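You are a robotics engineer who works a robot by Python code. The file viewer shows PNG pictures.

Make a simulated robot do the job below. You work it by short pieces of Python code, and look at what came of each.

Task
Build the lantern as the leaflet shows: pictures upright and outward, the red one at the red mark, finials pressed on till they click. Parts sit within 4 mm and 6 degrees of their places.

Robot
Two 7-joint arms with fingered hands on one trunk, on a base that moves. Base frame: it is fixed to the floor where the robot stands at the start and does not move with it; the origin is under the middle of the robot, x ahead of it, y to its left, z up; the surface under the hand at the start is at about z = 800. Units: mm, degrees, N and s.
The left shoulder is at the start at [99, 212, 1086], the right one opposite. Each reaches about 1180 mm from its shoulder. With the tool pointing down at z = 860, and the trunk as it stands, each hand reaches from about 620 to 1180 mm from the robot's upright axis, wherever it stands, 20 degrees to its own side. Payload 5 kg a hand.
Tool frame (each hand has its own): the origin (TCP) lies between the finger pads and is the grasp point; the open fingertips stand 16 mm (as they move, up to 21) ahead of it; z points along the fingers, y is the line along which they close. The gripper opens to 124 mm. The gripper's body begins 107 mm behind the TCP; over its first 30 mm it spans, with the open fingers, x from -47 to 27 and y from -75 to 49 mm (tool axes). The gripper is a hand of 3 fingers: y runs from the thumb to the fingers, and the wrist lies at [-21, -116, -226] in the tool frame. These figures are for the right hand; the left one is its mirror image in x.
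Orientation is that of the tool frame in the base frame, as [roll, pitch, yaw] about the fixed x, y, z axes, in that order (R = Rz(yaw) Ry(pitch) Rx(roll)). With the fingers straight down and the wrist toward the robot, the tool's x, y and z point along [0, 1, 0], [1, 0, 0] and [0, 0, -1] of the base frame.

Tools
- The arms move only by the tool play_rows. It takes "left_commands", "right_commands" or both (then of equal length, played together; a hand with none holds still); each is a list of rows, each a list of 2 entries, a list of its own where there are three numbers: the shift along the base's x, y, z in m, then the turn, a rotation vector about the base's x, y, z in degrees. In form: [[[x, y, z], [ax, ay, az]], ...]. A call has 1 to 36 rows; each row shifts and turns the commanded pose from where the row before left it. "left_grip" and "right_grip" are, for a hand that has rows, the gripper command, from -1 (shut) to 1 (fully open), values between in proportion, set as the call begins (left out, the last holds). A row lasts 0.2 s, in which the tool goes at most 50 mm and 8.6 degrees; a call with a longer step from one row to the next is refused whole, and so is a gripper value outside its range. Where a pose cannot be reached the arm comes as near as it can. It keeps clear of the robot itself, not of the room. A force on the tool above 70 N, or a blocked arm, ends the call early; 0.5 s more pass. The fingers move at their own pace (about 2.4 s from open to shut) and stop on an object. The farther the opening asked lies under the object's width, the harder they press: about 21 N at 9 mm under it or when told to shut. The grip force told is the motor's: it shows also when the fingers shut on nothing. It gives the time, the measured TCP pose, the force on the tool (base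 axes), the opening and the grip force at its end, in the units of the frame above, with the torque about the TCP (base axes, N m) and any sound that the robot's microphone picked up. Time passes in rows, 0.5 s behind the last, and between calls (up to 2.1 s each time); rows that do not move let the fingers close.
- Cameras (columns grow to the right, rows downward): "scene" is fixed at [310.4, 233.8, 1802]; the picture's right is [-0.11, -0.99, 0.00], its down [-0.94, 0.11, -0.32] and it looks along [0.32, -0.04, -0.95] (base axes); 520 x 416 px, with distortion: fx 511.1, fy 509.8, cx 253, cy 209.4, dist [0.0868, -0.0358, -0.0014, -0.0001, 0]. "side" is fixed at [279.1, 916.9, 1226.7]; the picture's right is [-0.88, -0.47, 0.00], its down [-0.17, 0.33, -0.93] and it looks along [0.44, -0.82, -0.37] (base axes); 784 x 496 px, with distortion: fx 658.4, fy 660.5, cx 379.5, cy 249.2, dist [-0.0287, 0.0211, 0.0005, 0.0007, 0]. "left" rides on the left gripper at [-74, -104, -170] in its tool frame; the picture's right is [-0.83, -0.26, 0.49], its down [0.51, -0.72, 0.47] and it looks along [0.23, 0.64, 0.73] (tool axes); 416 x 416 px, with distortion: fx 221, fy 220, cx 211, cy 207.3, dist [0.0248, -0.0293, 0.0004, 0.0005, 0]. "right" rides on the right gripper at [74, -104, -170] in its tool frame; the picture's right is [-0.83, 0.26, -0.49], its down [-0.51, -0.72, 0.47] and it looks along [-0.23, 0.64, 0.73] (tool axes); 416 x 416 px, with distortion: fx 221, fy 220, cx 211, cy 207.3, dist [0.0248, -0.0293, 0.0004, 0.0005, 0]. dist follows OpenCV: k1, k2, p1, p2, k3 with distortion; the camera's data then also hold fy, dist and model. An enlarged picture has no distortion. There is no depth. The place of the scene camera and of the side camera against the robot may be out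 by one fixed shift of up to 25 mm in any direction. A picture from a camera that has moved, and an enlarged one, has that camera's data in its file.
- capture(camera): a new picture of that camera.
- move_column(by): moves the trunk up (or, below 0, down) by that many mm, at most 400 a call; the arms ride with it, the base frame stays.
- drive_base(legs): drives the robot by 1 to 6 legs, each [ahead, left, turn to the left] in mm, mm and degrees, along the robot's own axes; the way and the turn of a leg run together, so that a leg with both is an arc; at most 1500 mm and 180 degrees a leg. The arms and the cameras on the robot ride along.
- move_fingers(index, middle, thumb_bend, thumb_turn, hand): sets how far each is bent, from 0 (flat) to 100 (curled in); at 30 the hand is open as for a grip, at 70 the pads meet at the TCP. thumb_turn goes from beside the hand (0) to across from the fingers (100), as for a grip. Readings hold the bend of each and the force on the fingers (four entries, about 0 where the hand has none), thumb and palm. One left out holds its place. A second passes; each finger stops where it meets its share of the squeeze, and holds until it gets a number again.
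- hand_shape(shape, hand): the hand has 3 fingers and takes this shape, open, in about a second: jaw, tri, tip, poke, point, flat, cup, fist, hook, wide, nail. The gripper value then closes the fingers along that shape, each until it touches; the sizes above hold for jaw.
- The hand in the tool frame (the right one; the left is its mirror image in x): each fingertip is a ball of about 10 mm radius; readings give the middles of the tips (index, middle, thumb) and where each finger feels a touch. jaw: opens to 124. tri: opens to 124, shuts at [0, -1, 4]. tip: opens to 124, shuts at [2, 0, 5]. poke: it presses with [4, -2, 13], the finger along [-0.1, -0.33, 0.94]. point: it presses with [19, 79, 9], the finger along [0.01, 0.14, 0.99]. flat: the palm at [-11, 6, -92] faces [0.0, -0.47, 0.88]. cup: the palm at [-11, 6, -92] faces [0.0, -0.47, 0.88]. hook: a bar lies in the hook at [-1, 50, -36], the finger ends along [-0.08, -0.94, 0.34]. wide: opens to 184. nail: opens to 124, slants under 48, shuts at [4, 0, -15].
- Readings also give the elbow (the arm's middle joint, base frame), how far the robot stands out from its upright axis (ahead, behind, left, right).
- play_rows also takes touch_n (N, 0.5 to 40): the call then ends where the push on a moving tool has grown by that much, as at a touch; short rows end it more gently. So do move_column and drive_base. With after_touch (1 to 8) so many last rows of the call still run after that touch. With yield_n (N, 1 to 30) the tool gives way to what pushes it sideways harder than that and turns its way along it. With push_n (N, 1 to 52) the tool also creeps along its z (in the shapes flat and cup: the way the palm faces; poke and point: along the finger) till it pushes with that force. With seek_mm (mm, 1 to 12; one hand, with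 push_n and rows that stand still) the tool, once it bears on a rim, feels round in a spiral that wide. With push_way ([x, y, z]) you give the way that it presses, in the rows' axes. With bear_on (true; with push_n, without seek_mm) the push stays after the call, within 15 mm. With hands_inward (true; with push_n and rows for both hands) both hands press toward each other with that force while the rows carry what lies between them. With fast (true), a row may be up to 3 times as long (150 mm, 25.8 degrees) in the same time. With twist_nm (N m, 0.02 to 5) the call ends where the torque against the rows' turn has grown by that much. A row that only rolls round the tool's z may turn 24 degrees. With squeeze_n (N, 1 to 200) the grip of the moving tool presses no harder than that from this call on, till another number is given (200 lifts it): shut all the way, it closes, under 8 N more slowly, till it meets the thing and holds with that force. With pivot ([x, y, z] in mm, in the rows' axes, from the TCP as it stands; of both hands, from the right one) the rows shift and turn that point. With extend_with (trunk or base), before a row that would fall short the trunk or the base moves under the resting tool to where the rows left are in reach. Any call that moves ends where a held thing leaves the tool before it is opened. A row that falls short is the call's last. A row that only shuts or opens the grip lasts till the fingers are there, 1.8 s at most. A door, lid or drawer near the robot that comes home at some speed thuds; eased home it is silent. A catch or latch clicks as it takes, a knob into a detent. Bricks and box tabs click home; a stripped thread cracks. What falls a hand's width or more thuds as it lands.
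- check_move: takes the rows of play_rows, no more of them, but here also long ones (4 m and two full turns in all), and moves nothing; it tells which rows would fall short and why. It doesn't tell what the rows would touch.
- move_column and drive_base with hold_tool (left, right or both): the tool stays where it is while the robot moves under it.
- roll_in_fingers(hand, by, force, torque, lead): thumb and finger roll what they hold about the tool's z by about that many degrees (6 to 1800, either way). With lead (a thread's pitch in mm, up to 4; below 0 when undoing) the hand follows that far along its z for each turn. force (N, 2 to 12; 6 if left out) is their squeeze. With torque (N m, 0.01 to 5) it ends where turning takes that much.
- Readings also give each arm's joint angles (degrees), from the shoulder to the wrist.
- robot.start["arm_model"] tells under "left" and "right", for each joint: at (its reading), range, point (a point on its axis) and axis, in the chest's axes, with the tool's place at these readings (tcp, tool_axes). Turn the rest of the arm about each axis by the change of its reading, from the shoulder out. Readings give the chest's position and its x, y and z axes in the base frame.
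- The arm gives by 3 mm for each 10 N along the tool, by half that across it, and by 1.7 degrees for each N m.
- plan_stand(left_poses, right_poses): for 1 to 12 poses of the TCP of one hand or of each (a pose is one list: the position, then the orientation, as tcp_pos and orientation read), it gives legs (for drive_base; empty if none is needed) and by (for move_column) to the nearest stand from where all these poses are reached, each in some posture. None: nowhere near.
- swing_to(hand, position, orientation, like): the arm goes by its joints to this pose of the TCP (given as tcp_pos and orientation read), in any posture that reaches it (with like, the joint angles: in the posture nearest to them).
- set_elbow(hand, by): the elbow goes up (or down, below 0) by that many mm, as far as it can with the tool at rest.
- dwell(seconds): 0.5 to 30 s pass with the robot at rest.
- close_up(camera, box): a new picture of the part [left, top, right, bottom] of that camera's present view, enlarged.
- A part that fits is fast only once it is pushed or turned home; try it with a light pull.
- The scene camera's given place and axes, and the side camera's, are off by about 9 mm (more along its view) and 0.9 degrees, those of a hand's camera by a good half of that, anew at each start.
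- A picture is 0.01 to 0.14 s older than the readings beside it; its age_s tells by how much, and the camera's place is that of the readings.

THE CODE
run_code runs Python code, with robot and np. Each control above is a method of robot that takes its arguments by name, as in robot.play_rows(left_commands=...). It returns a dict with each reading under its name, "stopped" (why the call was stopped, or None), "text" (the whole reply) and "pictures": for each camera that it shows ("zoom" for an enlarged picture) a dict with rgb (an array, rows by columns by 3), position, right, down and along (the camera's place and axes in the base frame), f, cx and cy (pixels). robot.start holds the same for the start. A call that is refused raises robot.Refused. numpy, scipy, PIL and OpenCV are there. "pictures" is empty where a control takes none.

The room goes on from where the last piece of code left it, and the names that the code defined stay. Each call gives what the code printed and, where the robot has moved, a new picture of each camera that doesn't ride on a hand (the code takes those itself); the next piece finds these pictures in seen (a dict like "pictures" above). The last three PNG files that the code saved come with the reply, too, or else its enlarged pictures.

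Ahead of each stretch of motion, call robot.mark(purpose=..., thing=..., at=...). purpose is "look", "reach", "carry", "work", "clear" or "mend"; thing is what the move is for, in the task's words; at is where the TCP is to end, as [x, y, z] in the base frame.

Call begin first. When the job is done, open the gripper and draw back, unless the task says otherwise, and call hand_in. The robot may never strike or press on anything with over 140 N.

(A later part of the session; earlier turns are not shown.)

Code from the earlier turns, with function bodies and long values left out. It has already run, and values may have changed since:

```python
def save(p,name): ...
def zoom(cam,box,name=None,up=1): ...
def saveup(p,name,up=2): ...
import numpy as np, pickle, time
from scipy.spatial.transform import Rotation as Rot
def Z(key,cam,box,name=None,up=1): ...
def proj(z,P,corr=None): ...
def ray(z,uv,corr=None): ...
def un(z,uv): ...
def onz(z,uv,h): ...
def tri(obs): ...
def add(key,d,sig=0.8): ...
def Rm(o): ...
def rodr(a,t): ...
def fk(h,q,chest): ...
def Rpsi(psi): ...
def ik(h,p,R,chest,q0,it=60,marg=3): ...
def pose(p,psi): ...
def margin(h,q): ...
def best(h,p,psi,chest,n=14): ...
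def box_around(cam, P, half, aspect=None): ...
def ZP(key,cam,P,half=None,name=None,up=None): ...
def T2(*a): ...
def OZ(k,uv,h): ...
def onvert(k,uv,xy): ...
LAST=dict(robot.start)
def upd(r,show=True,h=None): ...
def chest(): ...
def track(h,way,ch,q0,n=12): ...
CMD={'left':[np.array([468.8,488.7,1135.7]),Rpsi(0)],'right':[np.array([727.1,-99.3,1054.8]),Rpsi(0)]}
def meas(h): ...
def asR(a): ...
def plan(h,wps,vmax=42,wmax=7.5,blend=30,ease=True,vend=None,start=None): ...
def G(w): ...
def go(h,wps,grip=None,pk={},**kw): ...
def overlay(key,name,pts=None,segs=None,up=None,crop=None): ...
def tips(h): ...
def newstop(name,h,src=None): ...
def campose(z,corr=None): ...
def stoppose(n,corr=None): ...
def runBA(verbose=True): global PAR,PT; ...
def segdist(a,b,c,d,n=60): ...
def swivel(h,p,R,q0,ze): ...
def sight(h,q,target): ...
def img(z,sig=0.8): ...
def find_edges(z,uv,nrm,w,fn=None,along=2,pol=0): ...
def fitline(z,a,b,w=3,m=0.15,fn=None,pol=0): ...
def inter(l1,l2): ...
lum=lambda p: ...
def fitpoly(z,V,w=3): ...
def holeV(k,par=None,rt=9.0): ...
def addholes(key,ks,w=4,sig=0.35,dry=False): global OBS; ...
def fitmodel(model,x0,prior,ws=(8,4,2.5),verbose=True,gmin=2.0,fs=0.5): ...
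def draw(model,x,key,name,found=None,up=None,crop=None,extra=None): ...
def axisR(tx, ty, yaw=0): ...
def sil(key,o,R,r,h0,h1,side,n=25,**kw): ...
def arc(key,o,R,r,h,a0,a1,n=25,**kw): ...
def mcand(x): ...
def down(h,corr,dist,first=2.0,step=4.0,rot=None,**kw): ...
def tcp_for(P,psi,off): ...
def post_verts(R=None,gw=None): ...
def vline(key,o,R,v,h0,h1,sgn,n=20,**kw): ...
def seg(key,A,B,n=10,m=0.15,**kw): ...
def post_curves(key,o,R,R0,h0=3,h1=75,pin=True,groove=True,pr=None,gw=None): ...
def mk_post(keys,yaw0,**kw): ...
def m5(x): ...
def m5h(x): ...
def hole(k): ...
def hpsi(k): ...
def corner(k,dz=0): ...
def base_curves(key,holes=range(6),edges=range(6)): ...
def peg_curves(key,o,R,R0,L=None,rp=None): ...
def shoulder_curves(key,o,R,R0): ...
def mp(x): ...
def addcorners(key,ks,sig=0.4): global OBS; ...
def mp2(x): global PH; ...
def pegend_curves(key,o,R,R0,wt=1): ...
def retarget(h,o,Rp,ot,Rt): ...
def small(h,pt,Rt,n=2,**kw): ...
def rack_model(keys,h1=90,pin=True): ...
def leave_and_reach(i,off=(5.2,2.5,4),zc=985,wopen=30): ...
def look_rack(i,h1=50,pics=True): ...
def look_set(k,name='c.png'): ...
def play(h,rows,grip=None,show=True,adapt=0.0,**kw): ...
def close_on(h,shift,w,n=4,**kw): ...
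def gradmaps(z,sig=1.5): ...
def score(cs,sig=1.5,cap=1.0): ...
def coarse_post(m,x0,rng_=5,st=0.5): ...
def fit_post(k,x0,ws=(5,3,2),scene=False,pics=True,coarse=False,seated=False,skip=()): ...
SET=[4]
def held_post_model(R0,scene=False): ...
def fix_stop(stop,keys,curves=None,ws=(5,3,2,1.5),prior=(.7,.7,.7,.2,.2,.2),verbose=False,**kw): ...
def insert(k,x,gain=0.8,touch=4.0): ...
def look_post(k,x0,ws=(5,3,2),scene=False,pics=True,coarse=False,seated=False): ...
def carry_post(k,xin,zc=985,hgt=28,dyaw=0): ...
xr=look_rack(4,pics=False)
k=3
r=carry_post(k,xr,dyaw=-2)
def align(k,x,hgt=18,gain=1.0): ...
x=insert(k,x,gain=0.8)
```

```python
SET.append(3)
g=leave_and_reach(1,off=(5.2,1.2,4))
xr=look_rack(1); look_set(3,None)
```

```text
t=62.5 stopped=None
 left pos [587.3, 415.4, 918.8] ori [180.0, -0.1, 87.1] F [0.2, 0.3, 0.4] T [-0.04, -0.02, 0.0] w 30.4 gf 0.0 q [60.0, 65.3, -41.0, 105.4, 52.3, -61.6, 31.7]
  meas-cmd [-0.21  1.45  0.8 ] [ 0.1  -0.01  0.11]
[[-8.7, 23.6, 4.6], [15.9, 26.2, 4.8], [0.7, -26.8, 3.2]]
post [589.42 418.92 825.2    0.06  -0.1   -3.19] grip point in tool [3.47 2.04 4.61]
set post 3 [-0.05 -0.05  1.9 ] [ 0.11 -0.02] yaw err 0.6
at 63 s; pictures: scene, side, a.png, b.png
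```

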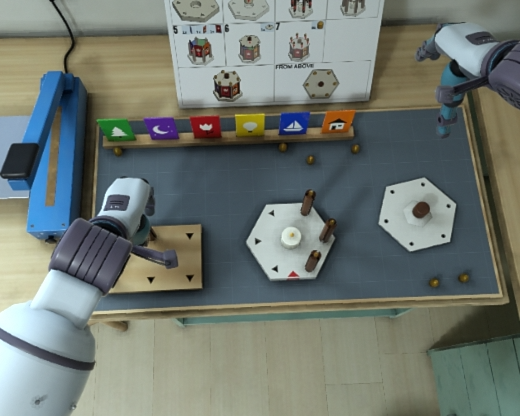

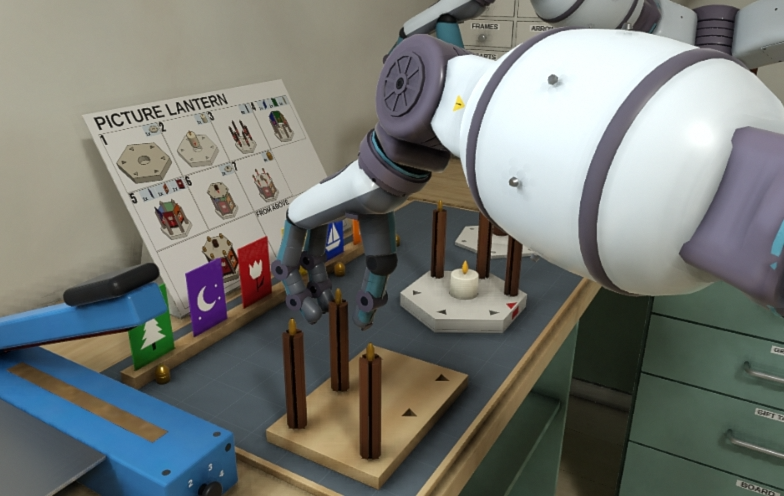

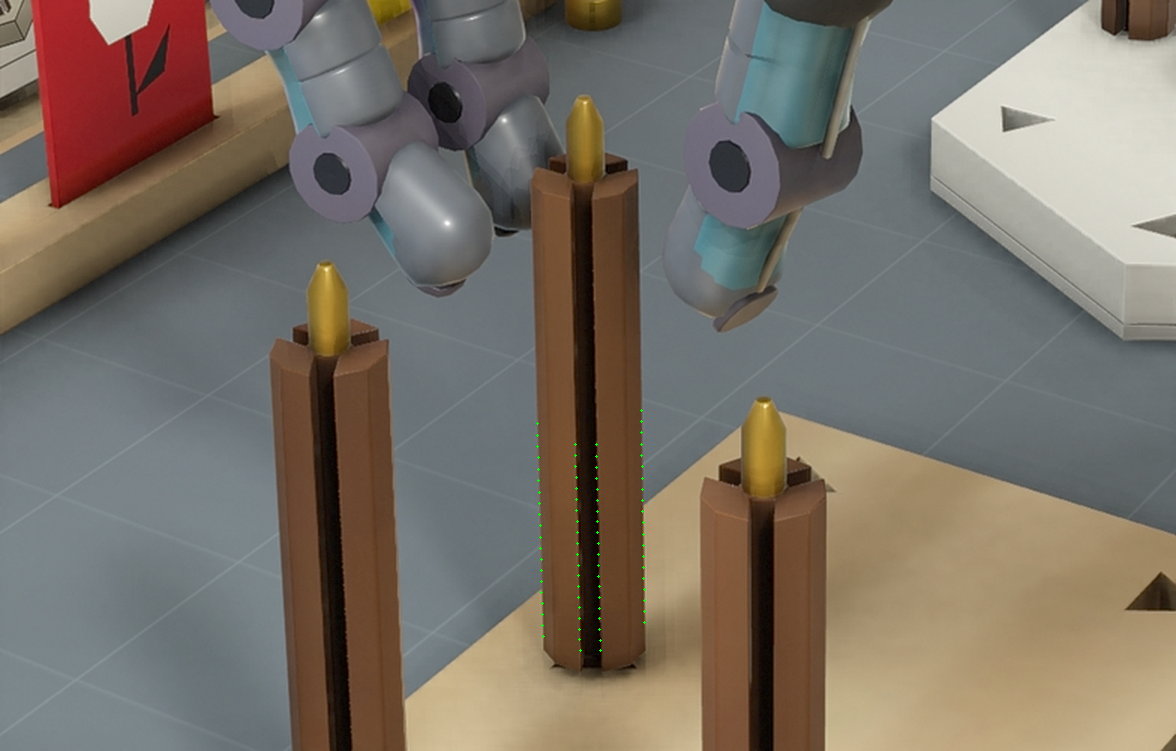

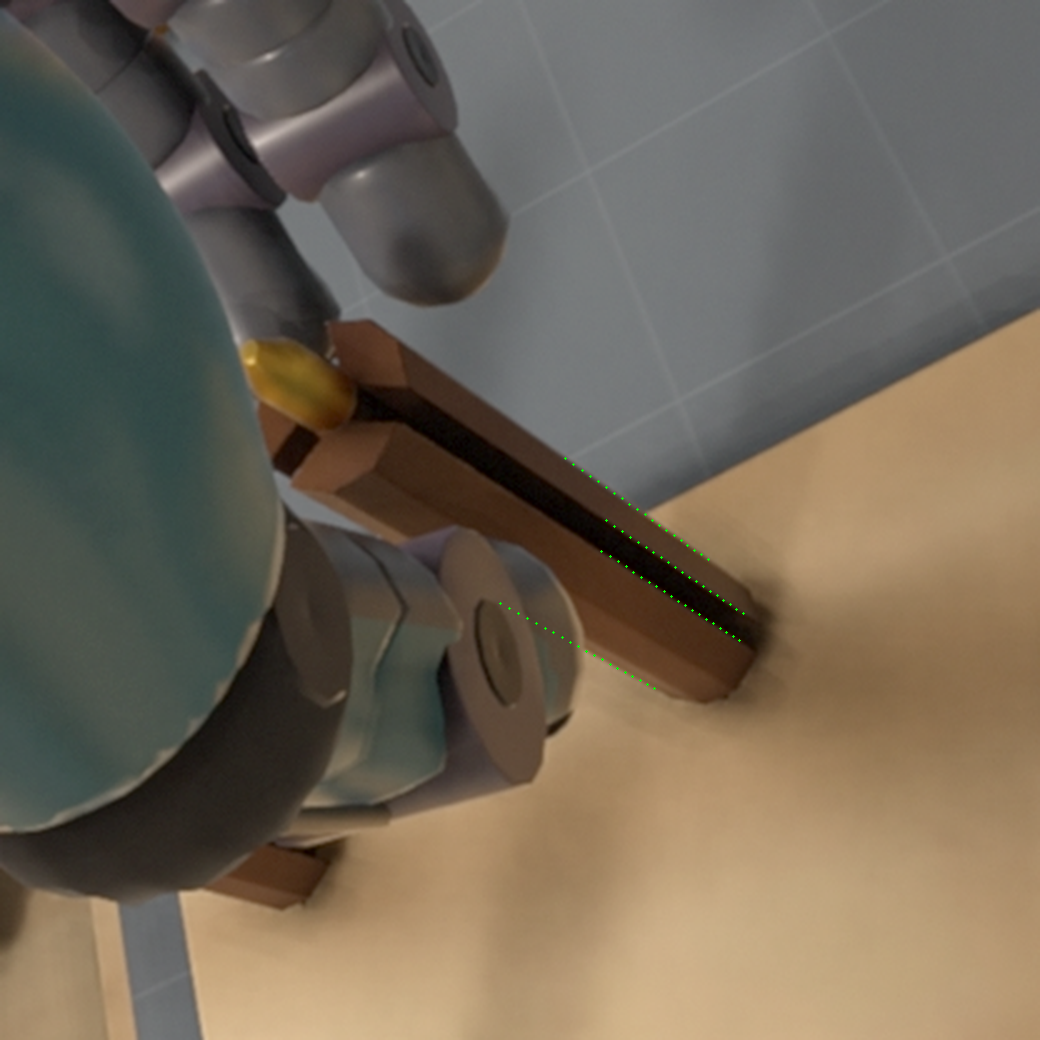

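```python
def predict(xr,lx=0.7,ly=1.3,dyaw=6):
    x=np.array(xr,float); gp=x[:3]+axisR(*x[3:6])@[0,0,89]; R=CMD['left'][1]
    v=R[:,0]*lx+R[:,1]*ly; x[3]+=v[0]; x[4]+=v[1]; x[5]+=dyaw; x[:3]=gp-axisR(*x[3:6])@[0,0,89]; return x
r=close_on('left',[0.4,-1.3,0],4,n=5)
xr=look_rack(1,pics=False)
assert min(r['left_finger forces'][0],r['left_finger forces'][1],r['left_finger forces'][4])>1.5
k=0
r=carry_post(k,predict(xr)); print(r['left_finger forces'])
x=look_post(k,[*(hole(k)+[0,0,28]),0,0,hpsi(k)],coarse=True,ws=(8,5,3,2),pics=False); x=fit_post(k,x,ws=(4,3,2))
```

```text
t=64.2 stopped=None
 left pos [587.3, 413.8, 916.7] ori [179.9, -0.1, 87.1] F [0.9, 0.1, 0.8] T [0.0, -0.01, -0.03] w 13.7 gf 14.6 q [60.0, 65.2, -41.0, 105.6, 52.1, -61.6, 31.9]
  meas-cmd [-0.61  1.15 -1.3 ] [ 0.09 -0.11  0.11]
[[-8.9, 10.9, 2.5], [16.1, 13.8, 5.4], [-0.7, -16.1, 3.0]] [4.5, 6.6, 0.0, 0.0, 9.3, 0.0] [[-3.6, 7.3, 3.0], [11.4, 7.9, 4.8], [2.4, -9.1, 3.2]]
post [588.79 419.22 825.2   -0.1   -0.11  -0.31] grip point in tool [5.3  1.06 2.51]
t=66.9 stopped=None
 left pos [615.1, 168.4, 949.7] ori [179.0, -0.6, 108.3] F [0.4, 0.4, -1.0] T [0.02, 0.01, 0.01] w 12.2 gf 13.0 q [72.5, 37.9, -51.4, 109.6, 26.3, -96.3, 66.0]
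  meas-cmd [ 0.06 -0.5  -0.23] [-0.05  0.2   0.02]
[5.9, 9.7, 0.0, 0.0, 10.2, 0.0]
P18 corr [ 0.46  2.3  -0.7  -0.25 -0.24  0.02] sd [0.33 0.44 0.18 0.2  0.14 0.06] inliers 122 true-cmd [ 0.52  1.79 -0.94]
coarse [615.78 175.19 857.24  -1.5    0.    26.98]
  sdP:R 20/20 sdP:L 20/20 sdP:g+ 20/20 sdP:g- 20/20 sdQ:R 20/20 sdQ:L 20/20 sdQ:g+ 20/20 sdQ:g- 20/20 sdQ:sil+1 6/6 sdQ:sil-1 6/6 sdQ:arc116 6/6 sdP:sh 4/4 sdP:sh 4/4 sdP:sh 4/4 sdP:sh 4/4 lP:R 20/20 lP:L 20/20 sdP:pR 6/6 sdP:pL 4/6 lP:end 10/10 sdP:end 10/10 lP:g+ 20/20 lP:g- 20/20
post [614.6  174.83 857.95   0.76  -0.36  25.88] sd [0.02 0.03 0.04 0.04 0.07 0.13] 
 peg end - hole [ 0.93 -0.26 13.04] yaw err -1.09
  sdP:R 20/20 sdP:L 20/20 sdP:g+ 20/20 sdP:g- 20/20 sdQ:R 20/20 sdQ:L 20/20 sdQ:g+ 20/20 sdQ:g- 20/20 sdQ:sil+1 6/6 sdQ:sil-1 6/6 sdQ:arc116 6/6 sdP:sh 4/4 sdP:sh 4/4 sdP:sh 4/4 sdP:sh 4/4 lP:R 20/20 lP:L 20/20 sdP:pR 6/6 sdP:pL 4/6 lP:end 10/10 sdP:end 10/10 lP:g+ 20/20 lP:g- 20/20
post [614.6  174.83 857.95   0.76  -0.36  25.88] sd [0.02 0.03 0.04 0.04 0.07 0.13] 
 peg end - hole [ 0.93 -0.26 13.04] yaw err -1.09
at 67 s; pictures: scene, side, a.png, b.png
```

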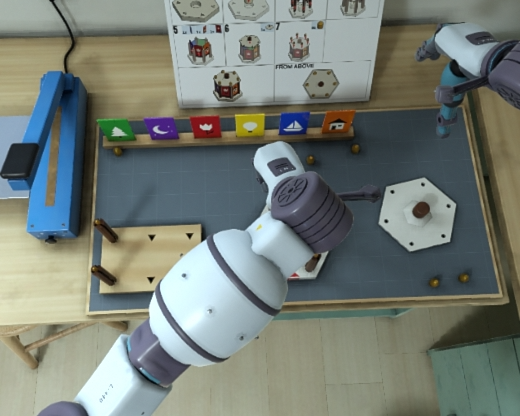

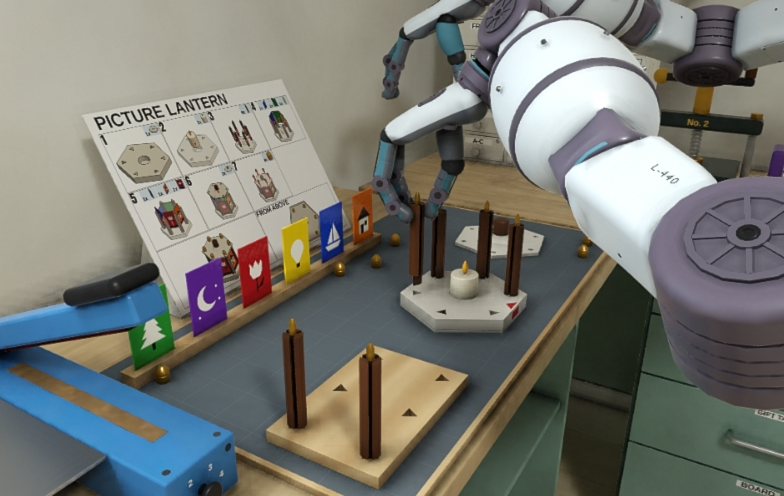

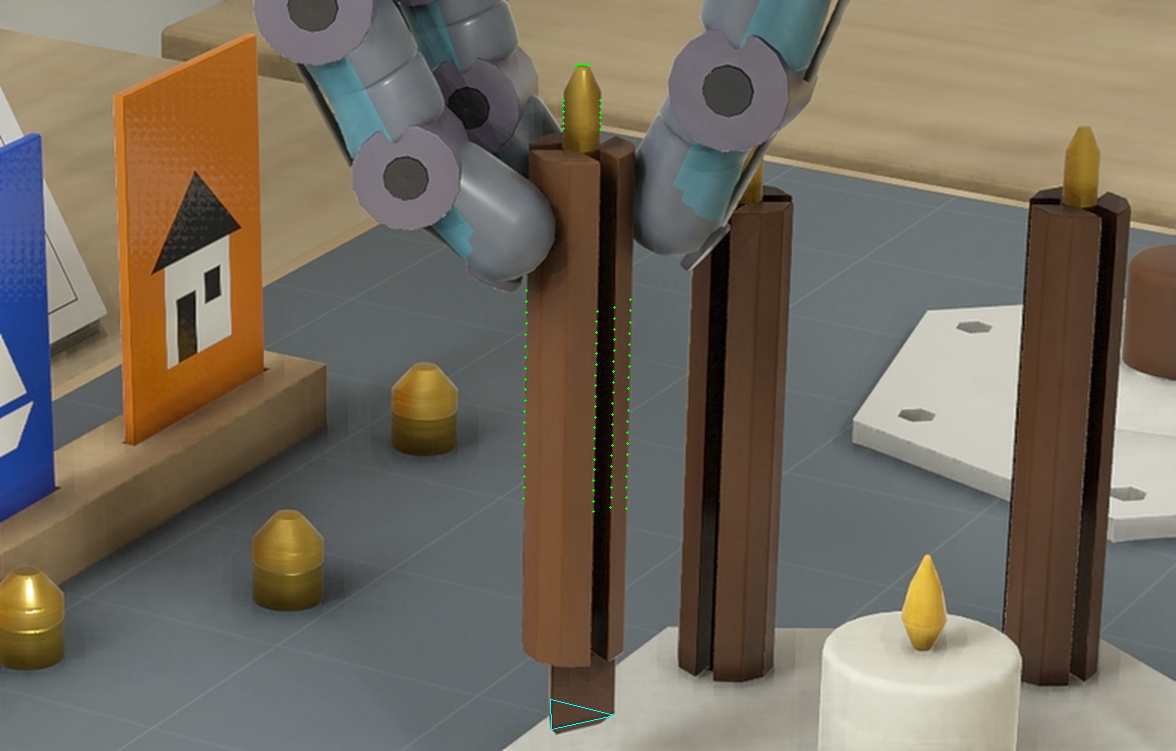

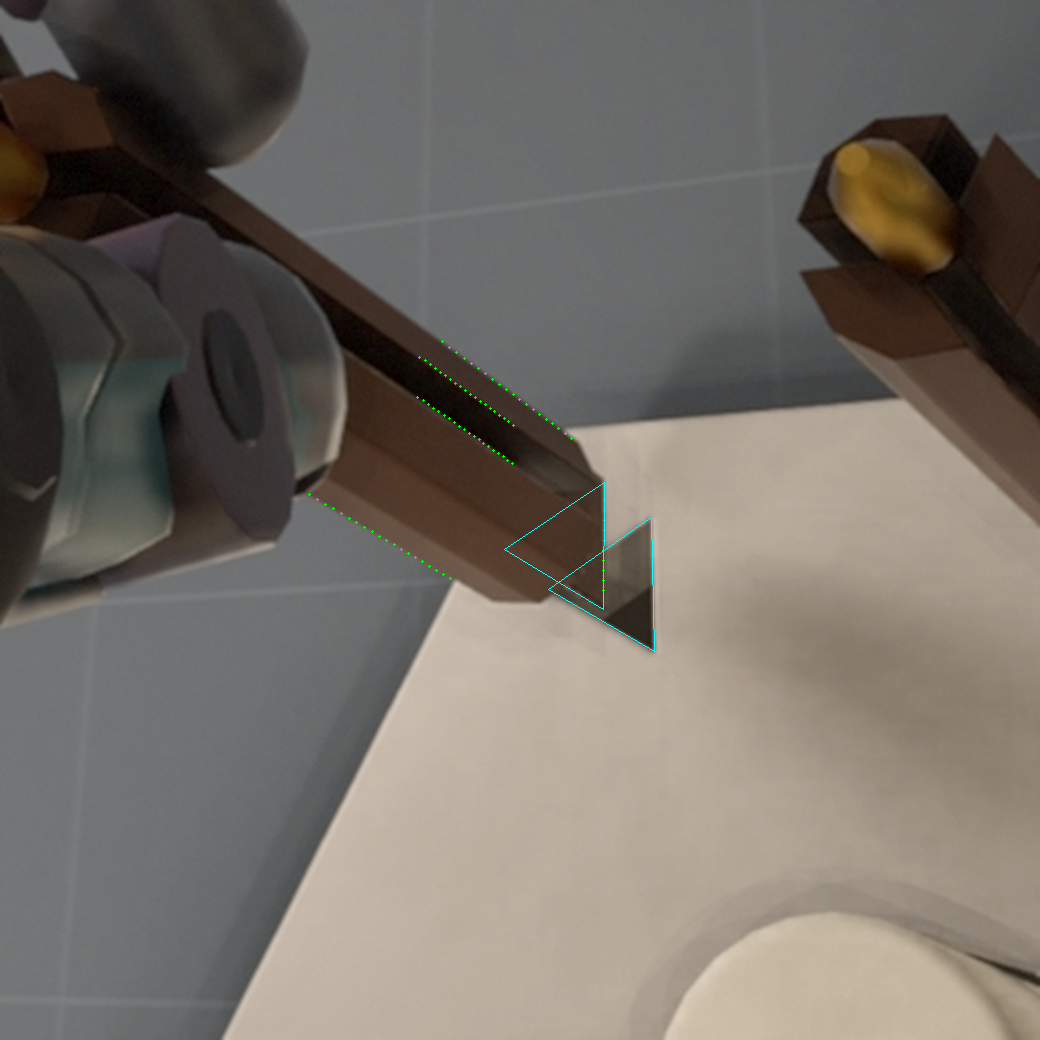

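```python
z0_=CMD['left'][0][2]
x=insert(k,x,gain=0.85)
```

```text
t=68.9 stopped=stopped in row 8 (left hand): the force on the tool changed by as much as was asked; the commanded pose now lies on the row's line, as far along as the tool got
 left pos [615.0, 167.5, 937.0] ori [179.0, -0.7, 108.3] F [0.4, -0.4, -0.2] T [-0.03, -0.03, 0.0] w 12.2 gf 17.4 q [71.4, 37.9, -51.6, 109.3, 25.3, -95.3, 66.2]
  meas-cmd [ 0.76 -1.62  0.1 ] [0.05 0.23 0.02]
[6.5, 9.7, 0.0, 0.0, 13.1, 0.0]
shoulder height expected 15.70214359584088
P19 corr [ 0.53  2.93 -1.26 -0.21 -0.19  0.01] sd [0.29 0.37 0.18 0.19 0.14 0.07] inliers 119 true-cmd [ 1.29  1.31 -1.15]
  sdP:R 20/20 sdP:L 20/20 sdP:g+ 20/20 sdP:g- 20/20 sdQ:R 20/20 sdQ:L 20/20 sdQ:g+ 20/20 sdQ:g- 20/20 sdQ:sil+1 6/6 sdQ:sil-1 6/6 sdQ:arc116 6/6 sdP:sh 4/4 sdP:sh 4/4 sdP:sh 4/4 sdP:sh 4/4 lP:R 20/20 lP:L 20/20 sdP:pR 6/6 sdP:pL 4/6 lP:end 10/10 sdP:end 10/10 lP:g+ 18/20 lP:g- 12/20
post [612.78 175.   844.47   1.32  -0.49  24.45] sd [0.03 0.03 0.04 0.04 0.07 0.14] 
 peg end - hole [-1.03 -0.05 -0.43] yaw err -2.53
at 69 s; pictures: scene, side, a.png, b.png
```

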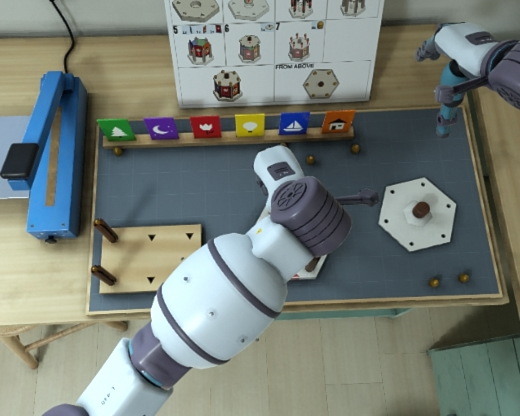

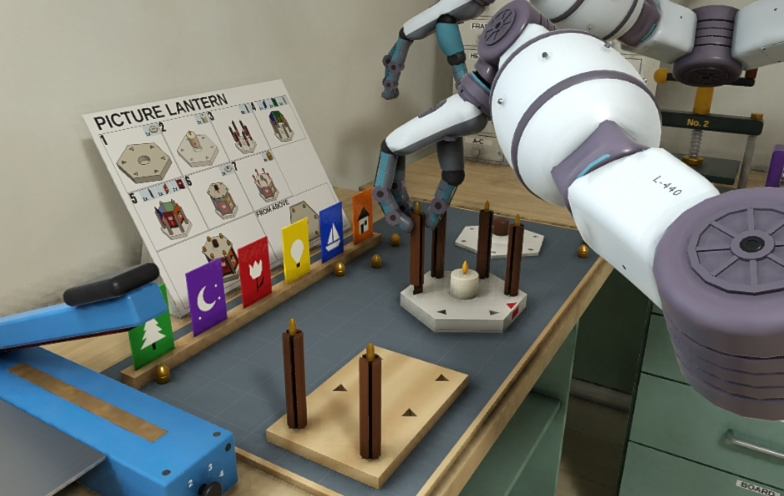

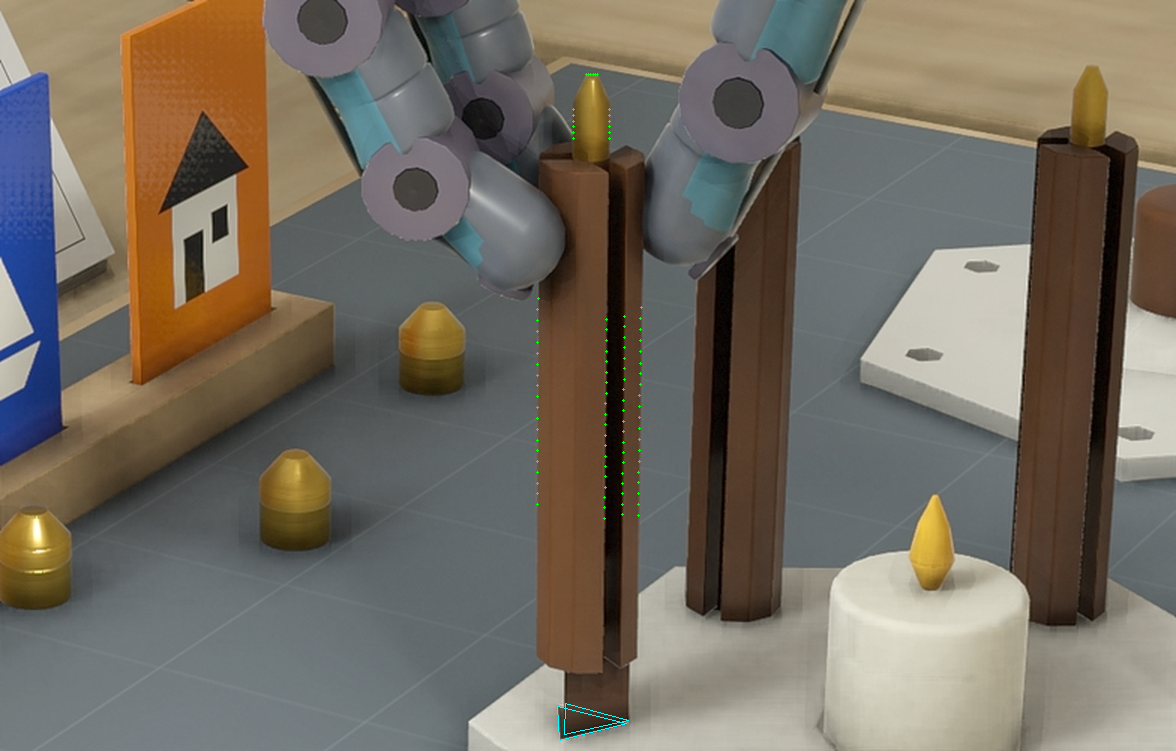

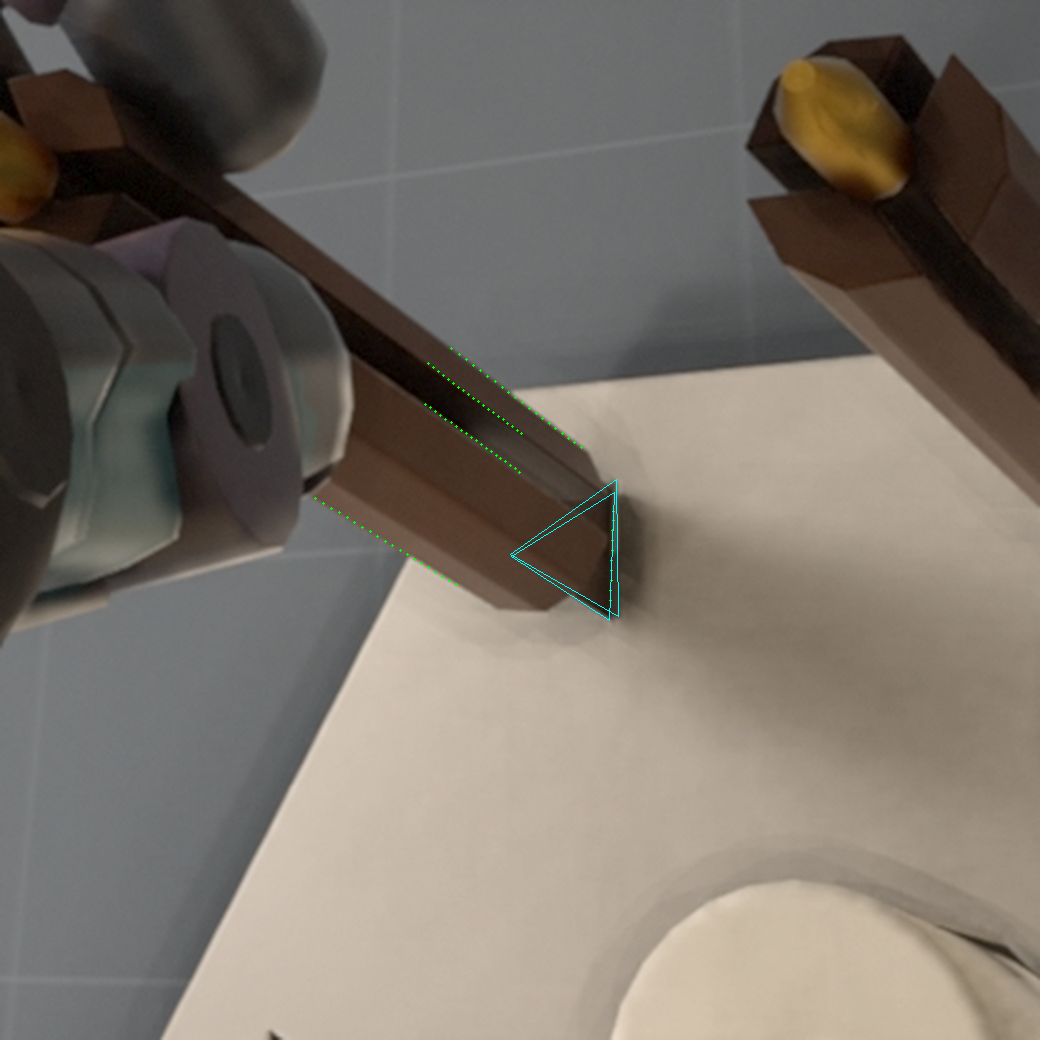

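```python
def reinsert(k,x,gain=0.9,lean=0.6,touch=4.0,up=0.3):
    global z0_
    p,R=CMD['left']; Rp=axisR(*x[3:6]); tip=x[:3]+Rp@[0,0,-15.7]; tt=tip+np.r_[(hole(k)-tip)[:2]*gain,up]
    pt,Rt=retarget('left',tip,Rp,tt,axisR(x[3]*(1-lean),x[4]*(1-lean),hpsi(k)))
    w=Rot.from_matrix(Rt@R.T).as_rotvec(degrees=True); dist=x[2]+up-PAR[3]+1.2; n=int(np.ceil((dist-1)/3))
    rows=[[((pt-p)/1000).tolist(),w.tolist()],[[0,0,-0.001],[0,0,0]]]+[[[0,0,-(dist-1)/n/1000],[0,0,0]]]*n
    r=play('left',rows,touch_n=touch); print(r['left_finger forces'])
    dz=x[2]-PAR[3]-(p[2]-CMD['left'][0][2]); print('shoulder height expected',dz)
    return look_post(k,[*(hole(k)+[0,0,max(dz,0.2)]),0,0,hpsi(k)],seated=dz<12)
x=reinsert(k,x)
```

```text
t=71.0 stopped=None
 left pos [612.9, 170.1, 921.6] ori [178.4, -0.2, 111.0] F [0.3, 0.3, 1.4] T [-0.04, 0.01, -0.03] w 14.3 gf 14.8 q [69.8, 37.4, -51.8, 109.1, 22.7, -95.3, 68.8]
  meas-cmd [-1.    0.4   1.12] [0.02 0.31 0.19]
[5.7, 10.0, 0.0, 0.0, 11.0, 0.1]
shoulder height expected -1.1578424058271821
P20 corr [-0.56  1.2  -0.37 -0.1  -0.16 -0.03] sd [0.25 0.25 0.16 0.15 0.13 0.07] inliers 116 true-cmd [-1.56  1.6   0.75]
  sdP:R 20/20 sdP:L 20/20 sdP:g+ 20/20 sdP:g- 20/20 sdQ:R 20/20 sdQ:L 20/20 sdQ:g+ 20/20 sdQ:g- 20/20 sdQ:sil+1 6/6 sdQ:sil-1 6/6 sdQ:arc116 3/6 sdP:sh 4/4 sdP:sh 4/4 sdP:sh 4/4 sdP:sh 4/4 lP:R 20/20 lP:L 20/20 lP:g+ 14/20 lP:g- 1/20
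post [613.39 174.95 829.41  -0.1    0.11  28.19] sd [0.03 0.05 0.05 0.05 0.1  0.16] 
 peg end - hole [ -0.03  -0.26 -15.5 ] yaw err 1.21
at 71 s; pictures: scene, side, a.png, b.png
```

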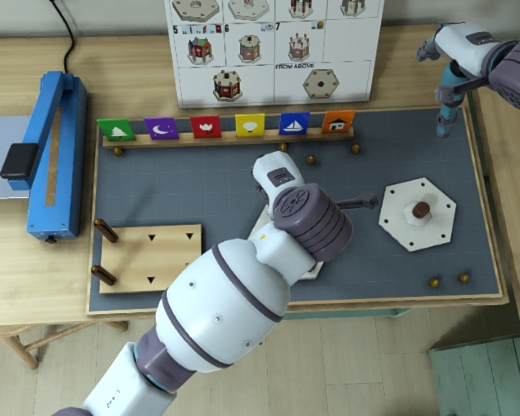

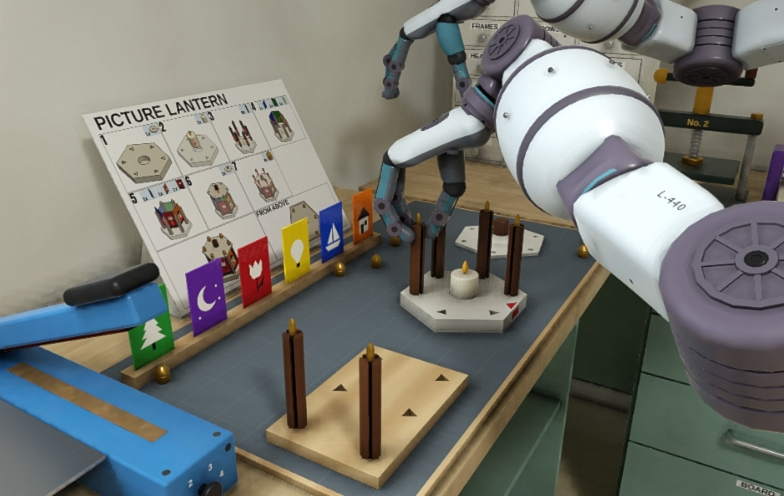

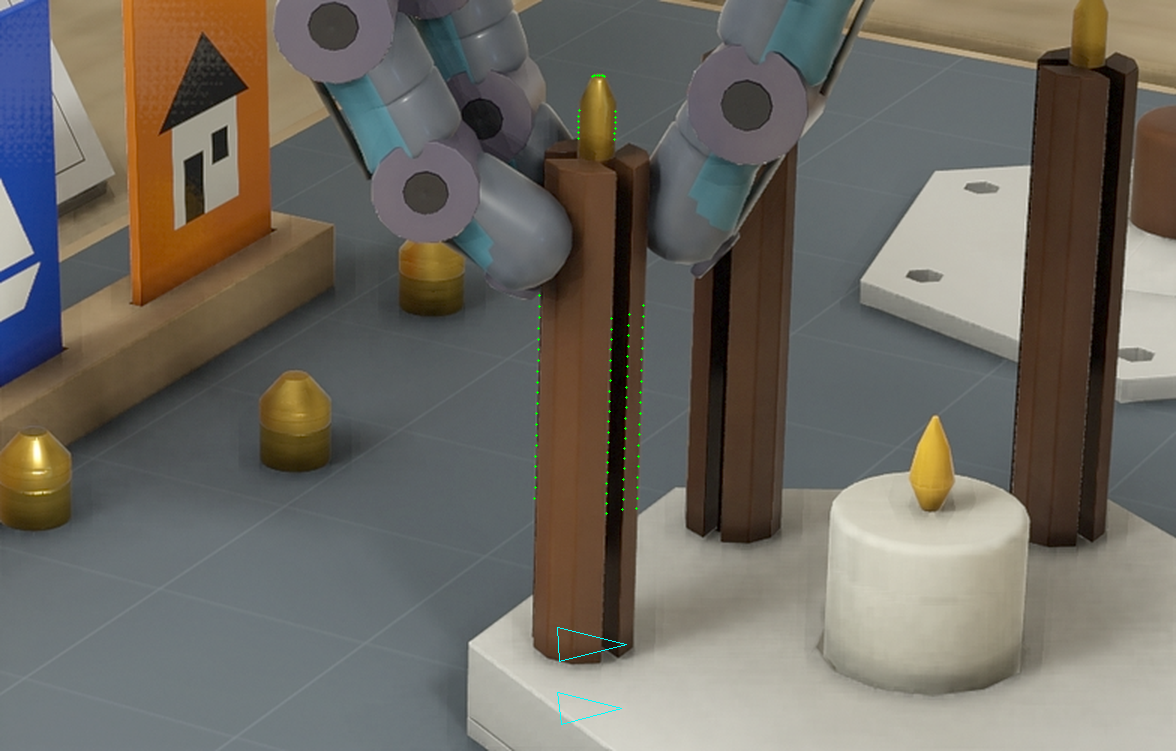

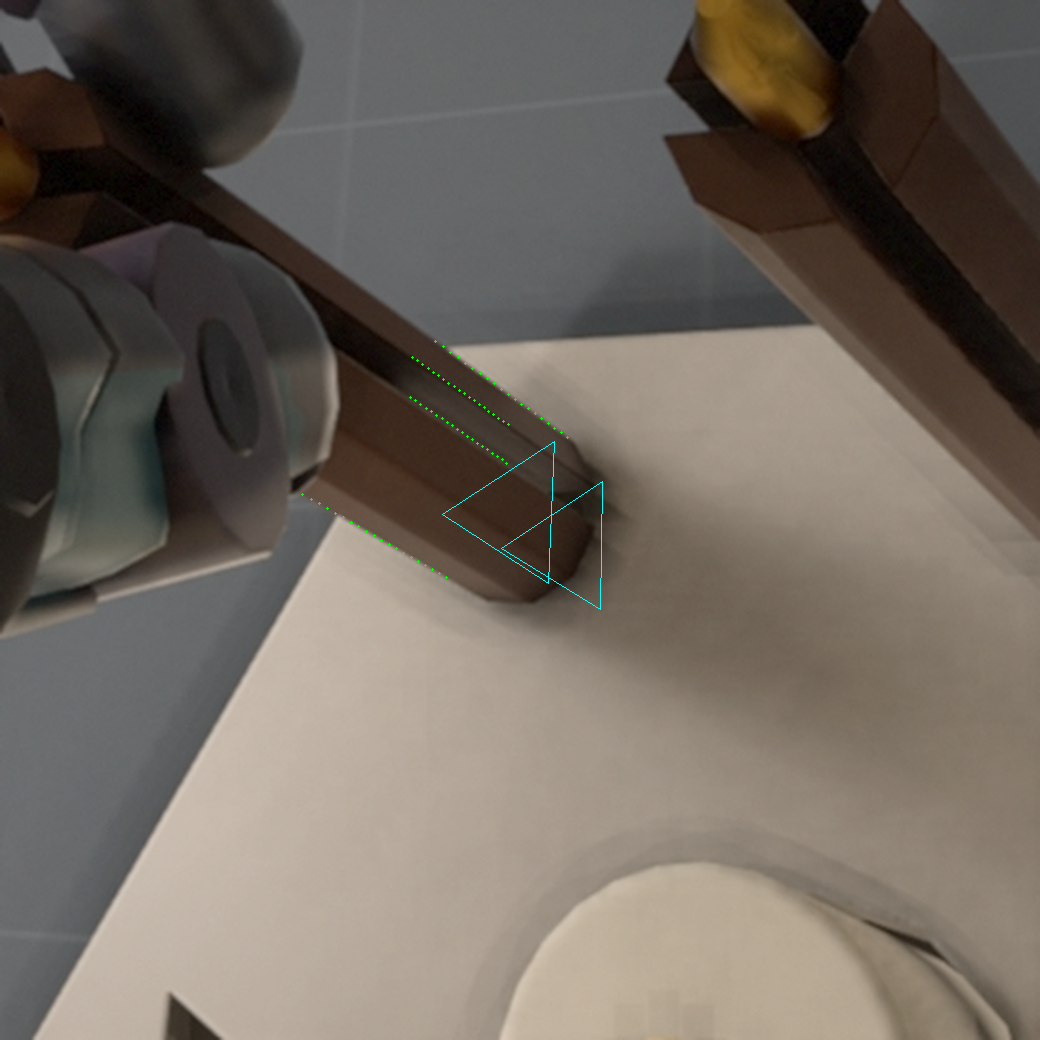

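```python
SET.append(0)
Z('sc_seal','scene',[0,60,150,250],'a.png',2); Z('sd_seal','side',[0,250,260,496],'b.png',1.5)
```

```text
at 71 s; pictures: a.png, b.png
```

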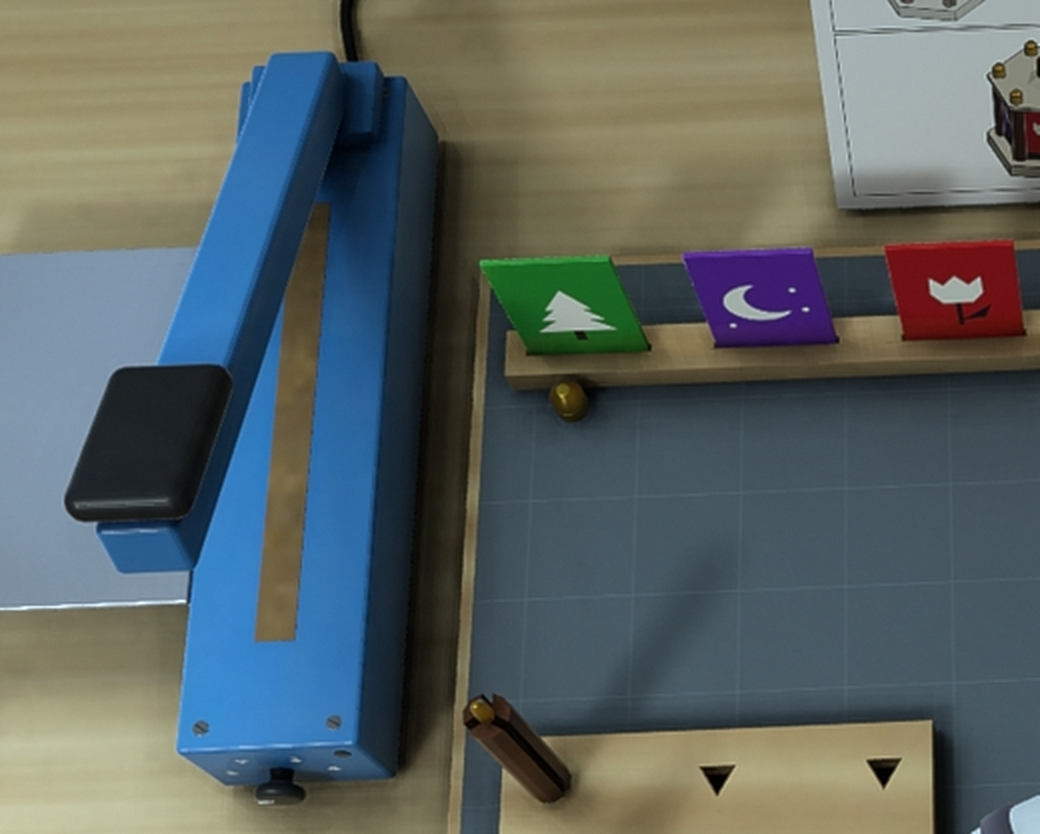

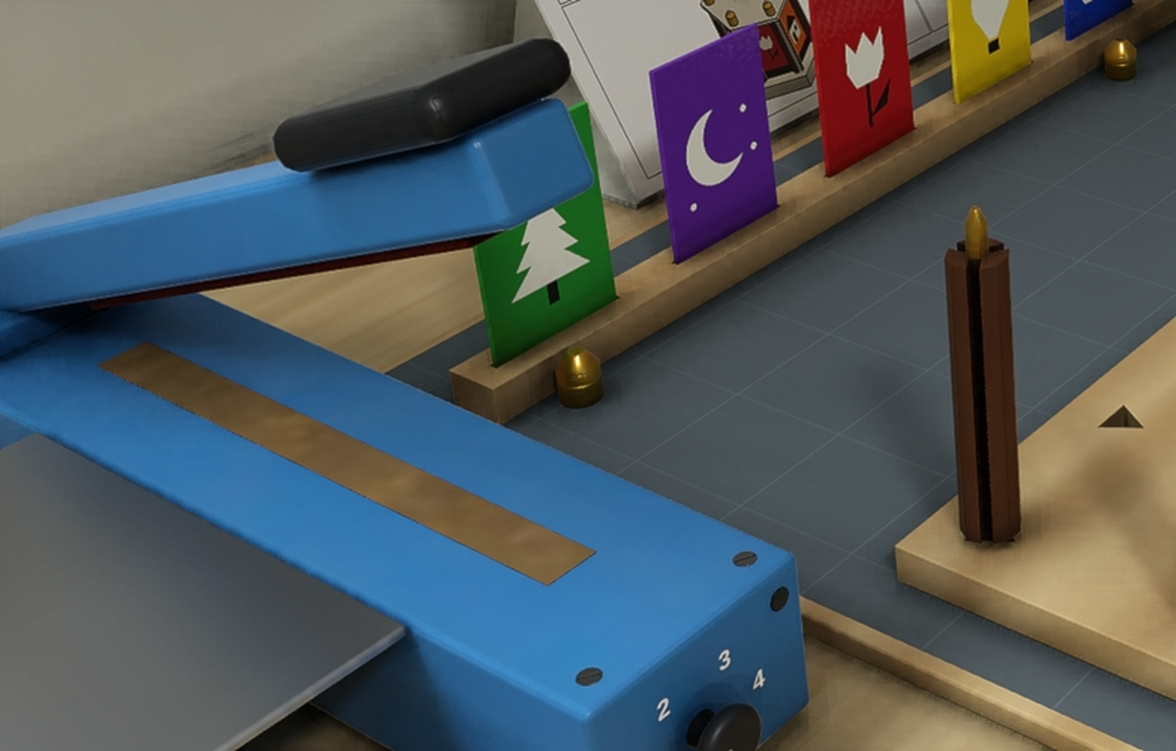

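```python
print('handle',T2(('sc_seal',(188,508)),('sd_seal',(563,55))),T2(('sc_seal',(72,510)),('sd_seal',(435,102))),'body',T2(('sc_seal',(362,748)),('sd_seal',(795,555))))
print('finial',T2(('sc_seal',(564,391)),('sd_seal',(576,349))))
g=leave_and_reach(3,off=(5.2,1.2,4))
print(LAST['left_elbow'])
xr=look_rack(3)
```

```text
handle (array([ 659.18,  583.55, 1012.49]), array([1.2, 1.2])) (array([ 660.54,  625.4 , 1015.64]), array([0.56, 0.56])) body (array([607.93, 568.22, 857.87]), array([1.38, 1.38]))
finial (array([784.99, 484.46, 829.74]), array([0.66, 0.66]))
t=75.4 stopped=None
 left pos [507.3, 494.6, 917.7] ori [180.0, -0.1, 87.1] F [-0.1, -0.4, -0.3] T [-0.03, 0.0, 0.03] w 30.7 gf 0.1 q [47.7, 81.5, -37.0, 111.0, 60.0, -48.6, 31.3]
  meas-cmd [ 0.68  1.25 -0.3 ] [ 0.1  -0.01  0.11]
[[-8.0, 23.7, 4.2], [15.2, 25.2, 4.1], [-0.6, -25.4, 4.1]]
[-15.9, 681.9, 1214.6]
post [508.62 497.34 825.2    0.14  -0.04  -3.35] grip point in tool [2.75 1.41 3.51]
at 75 s; pictures: scene, side, a.png, b.png
```

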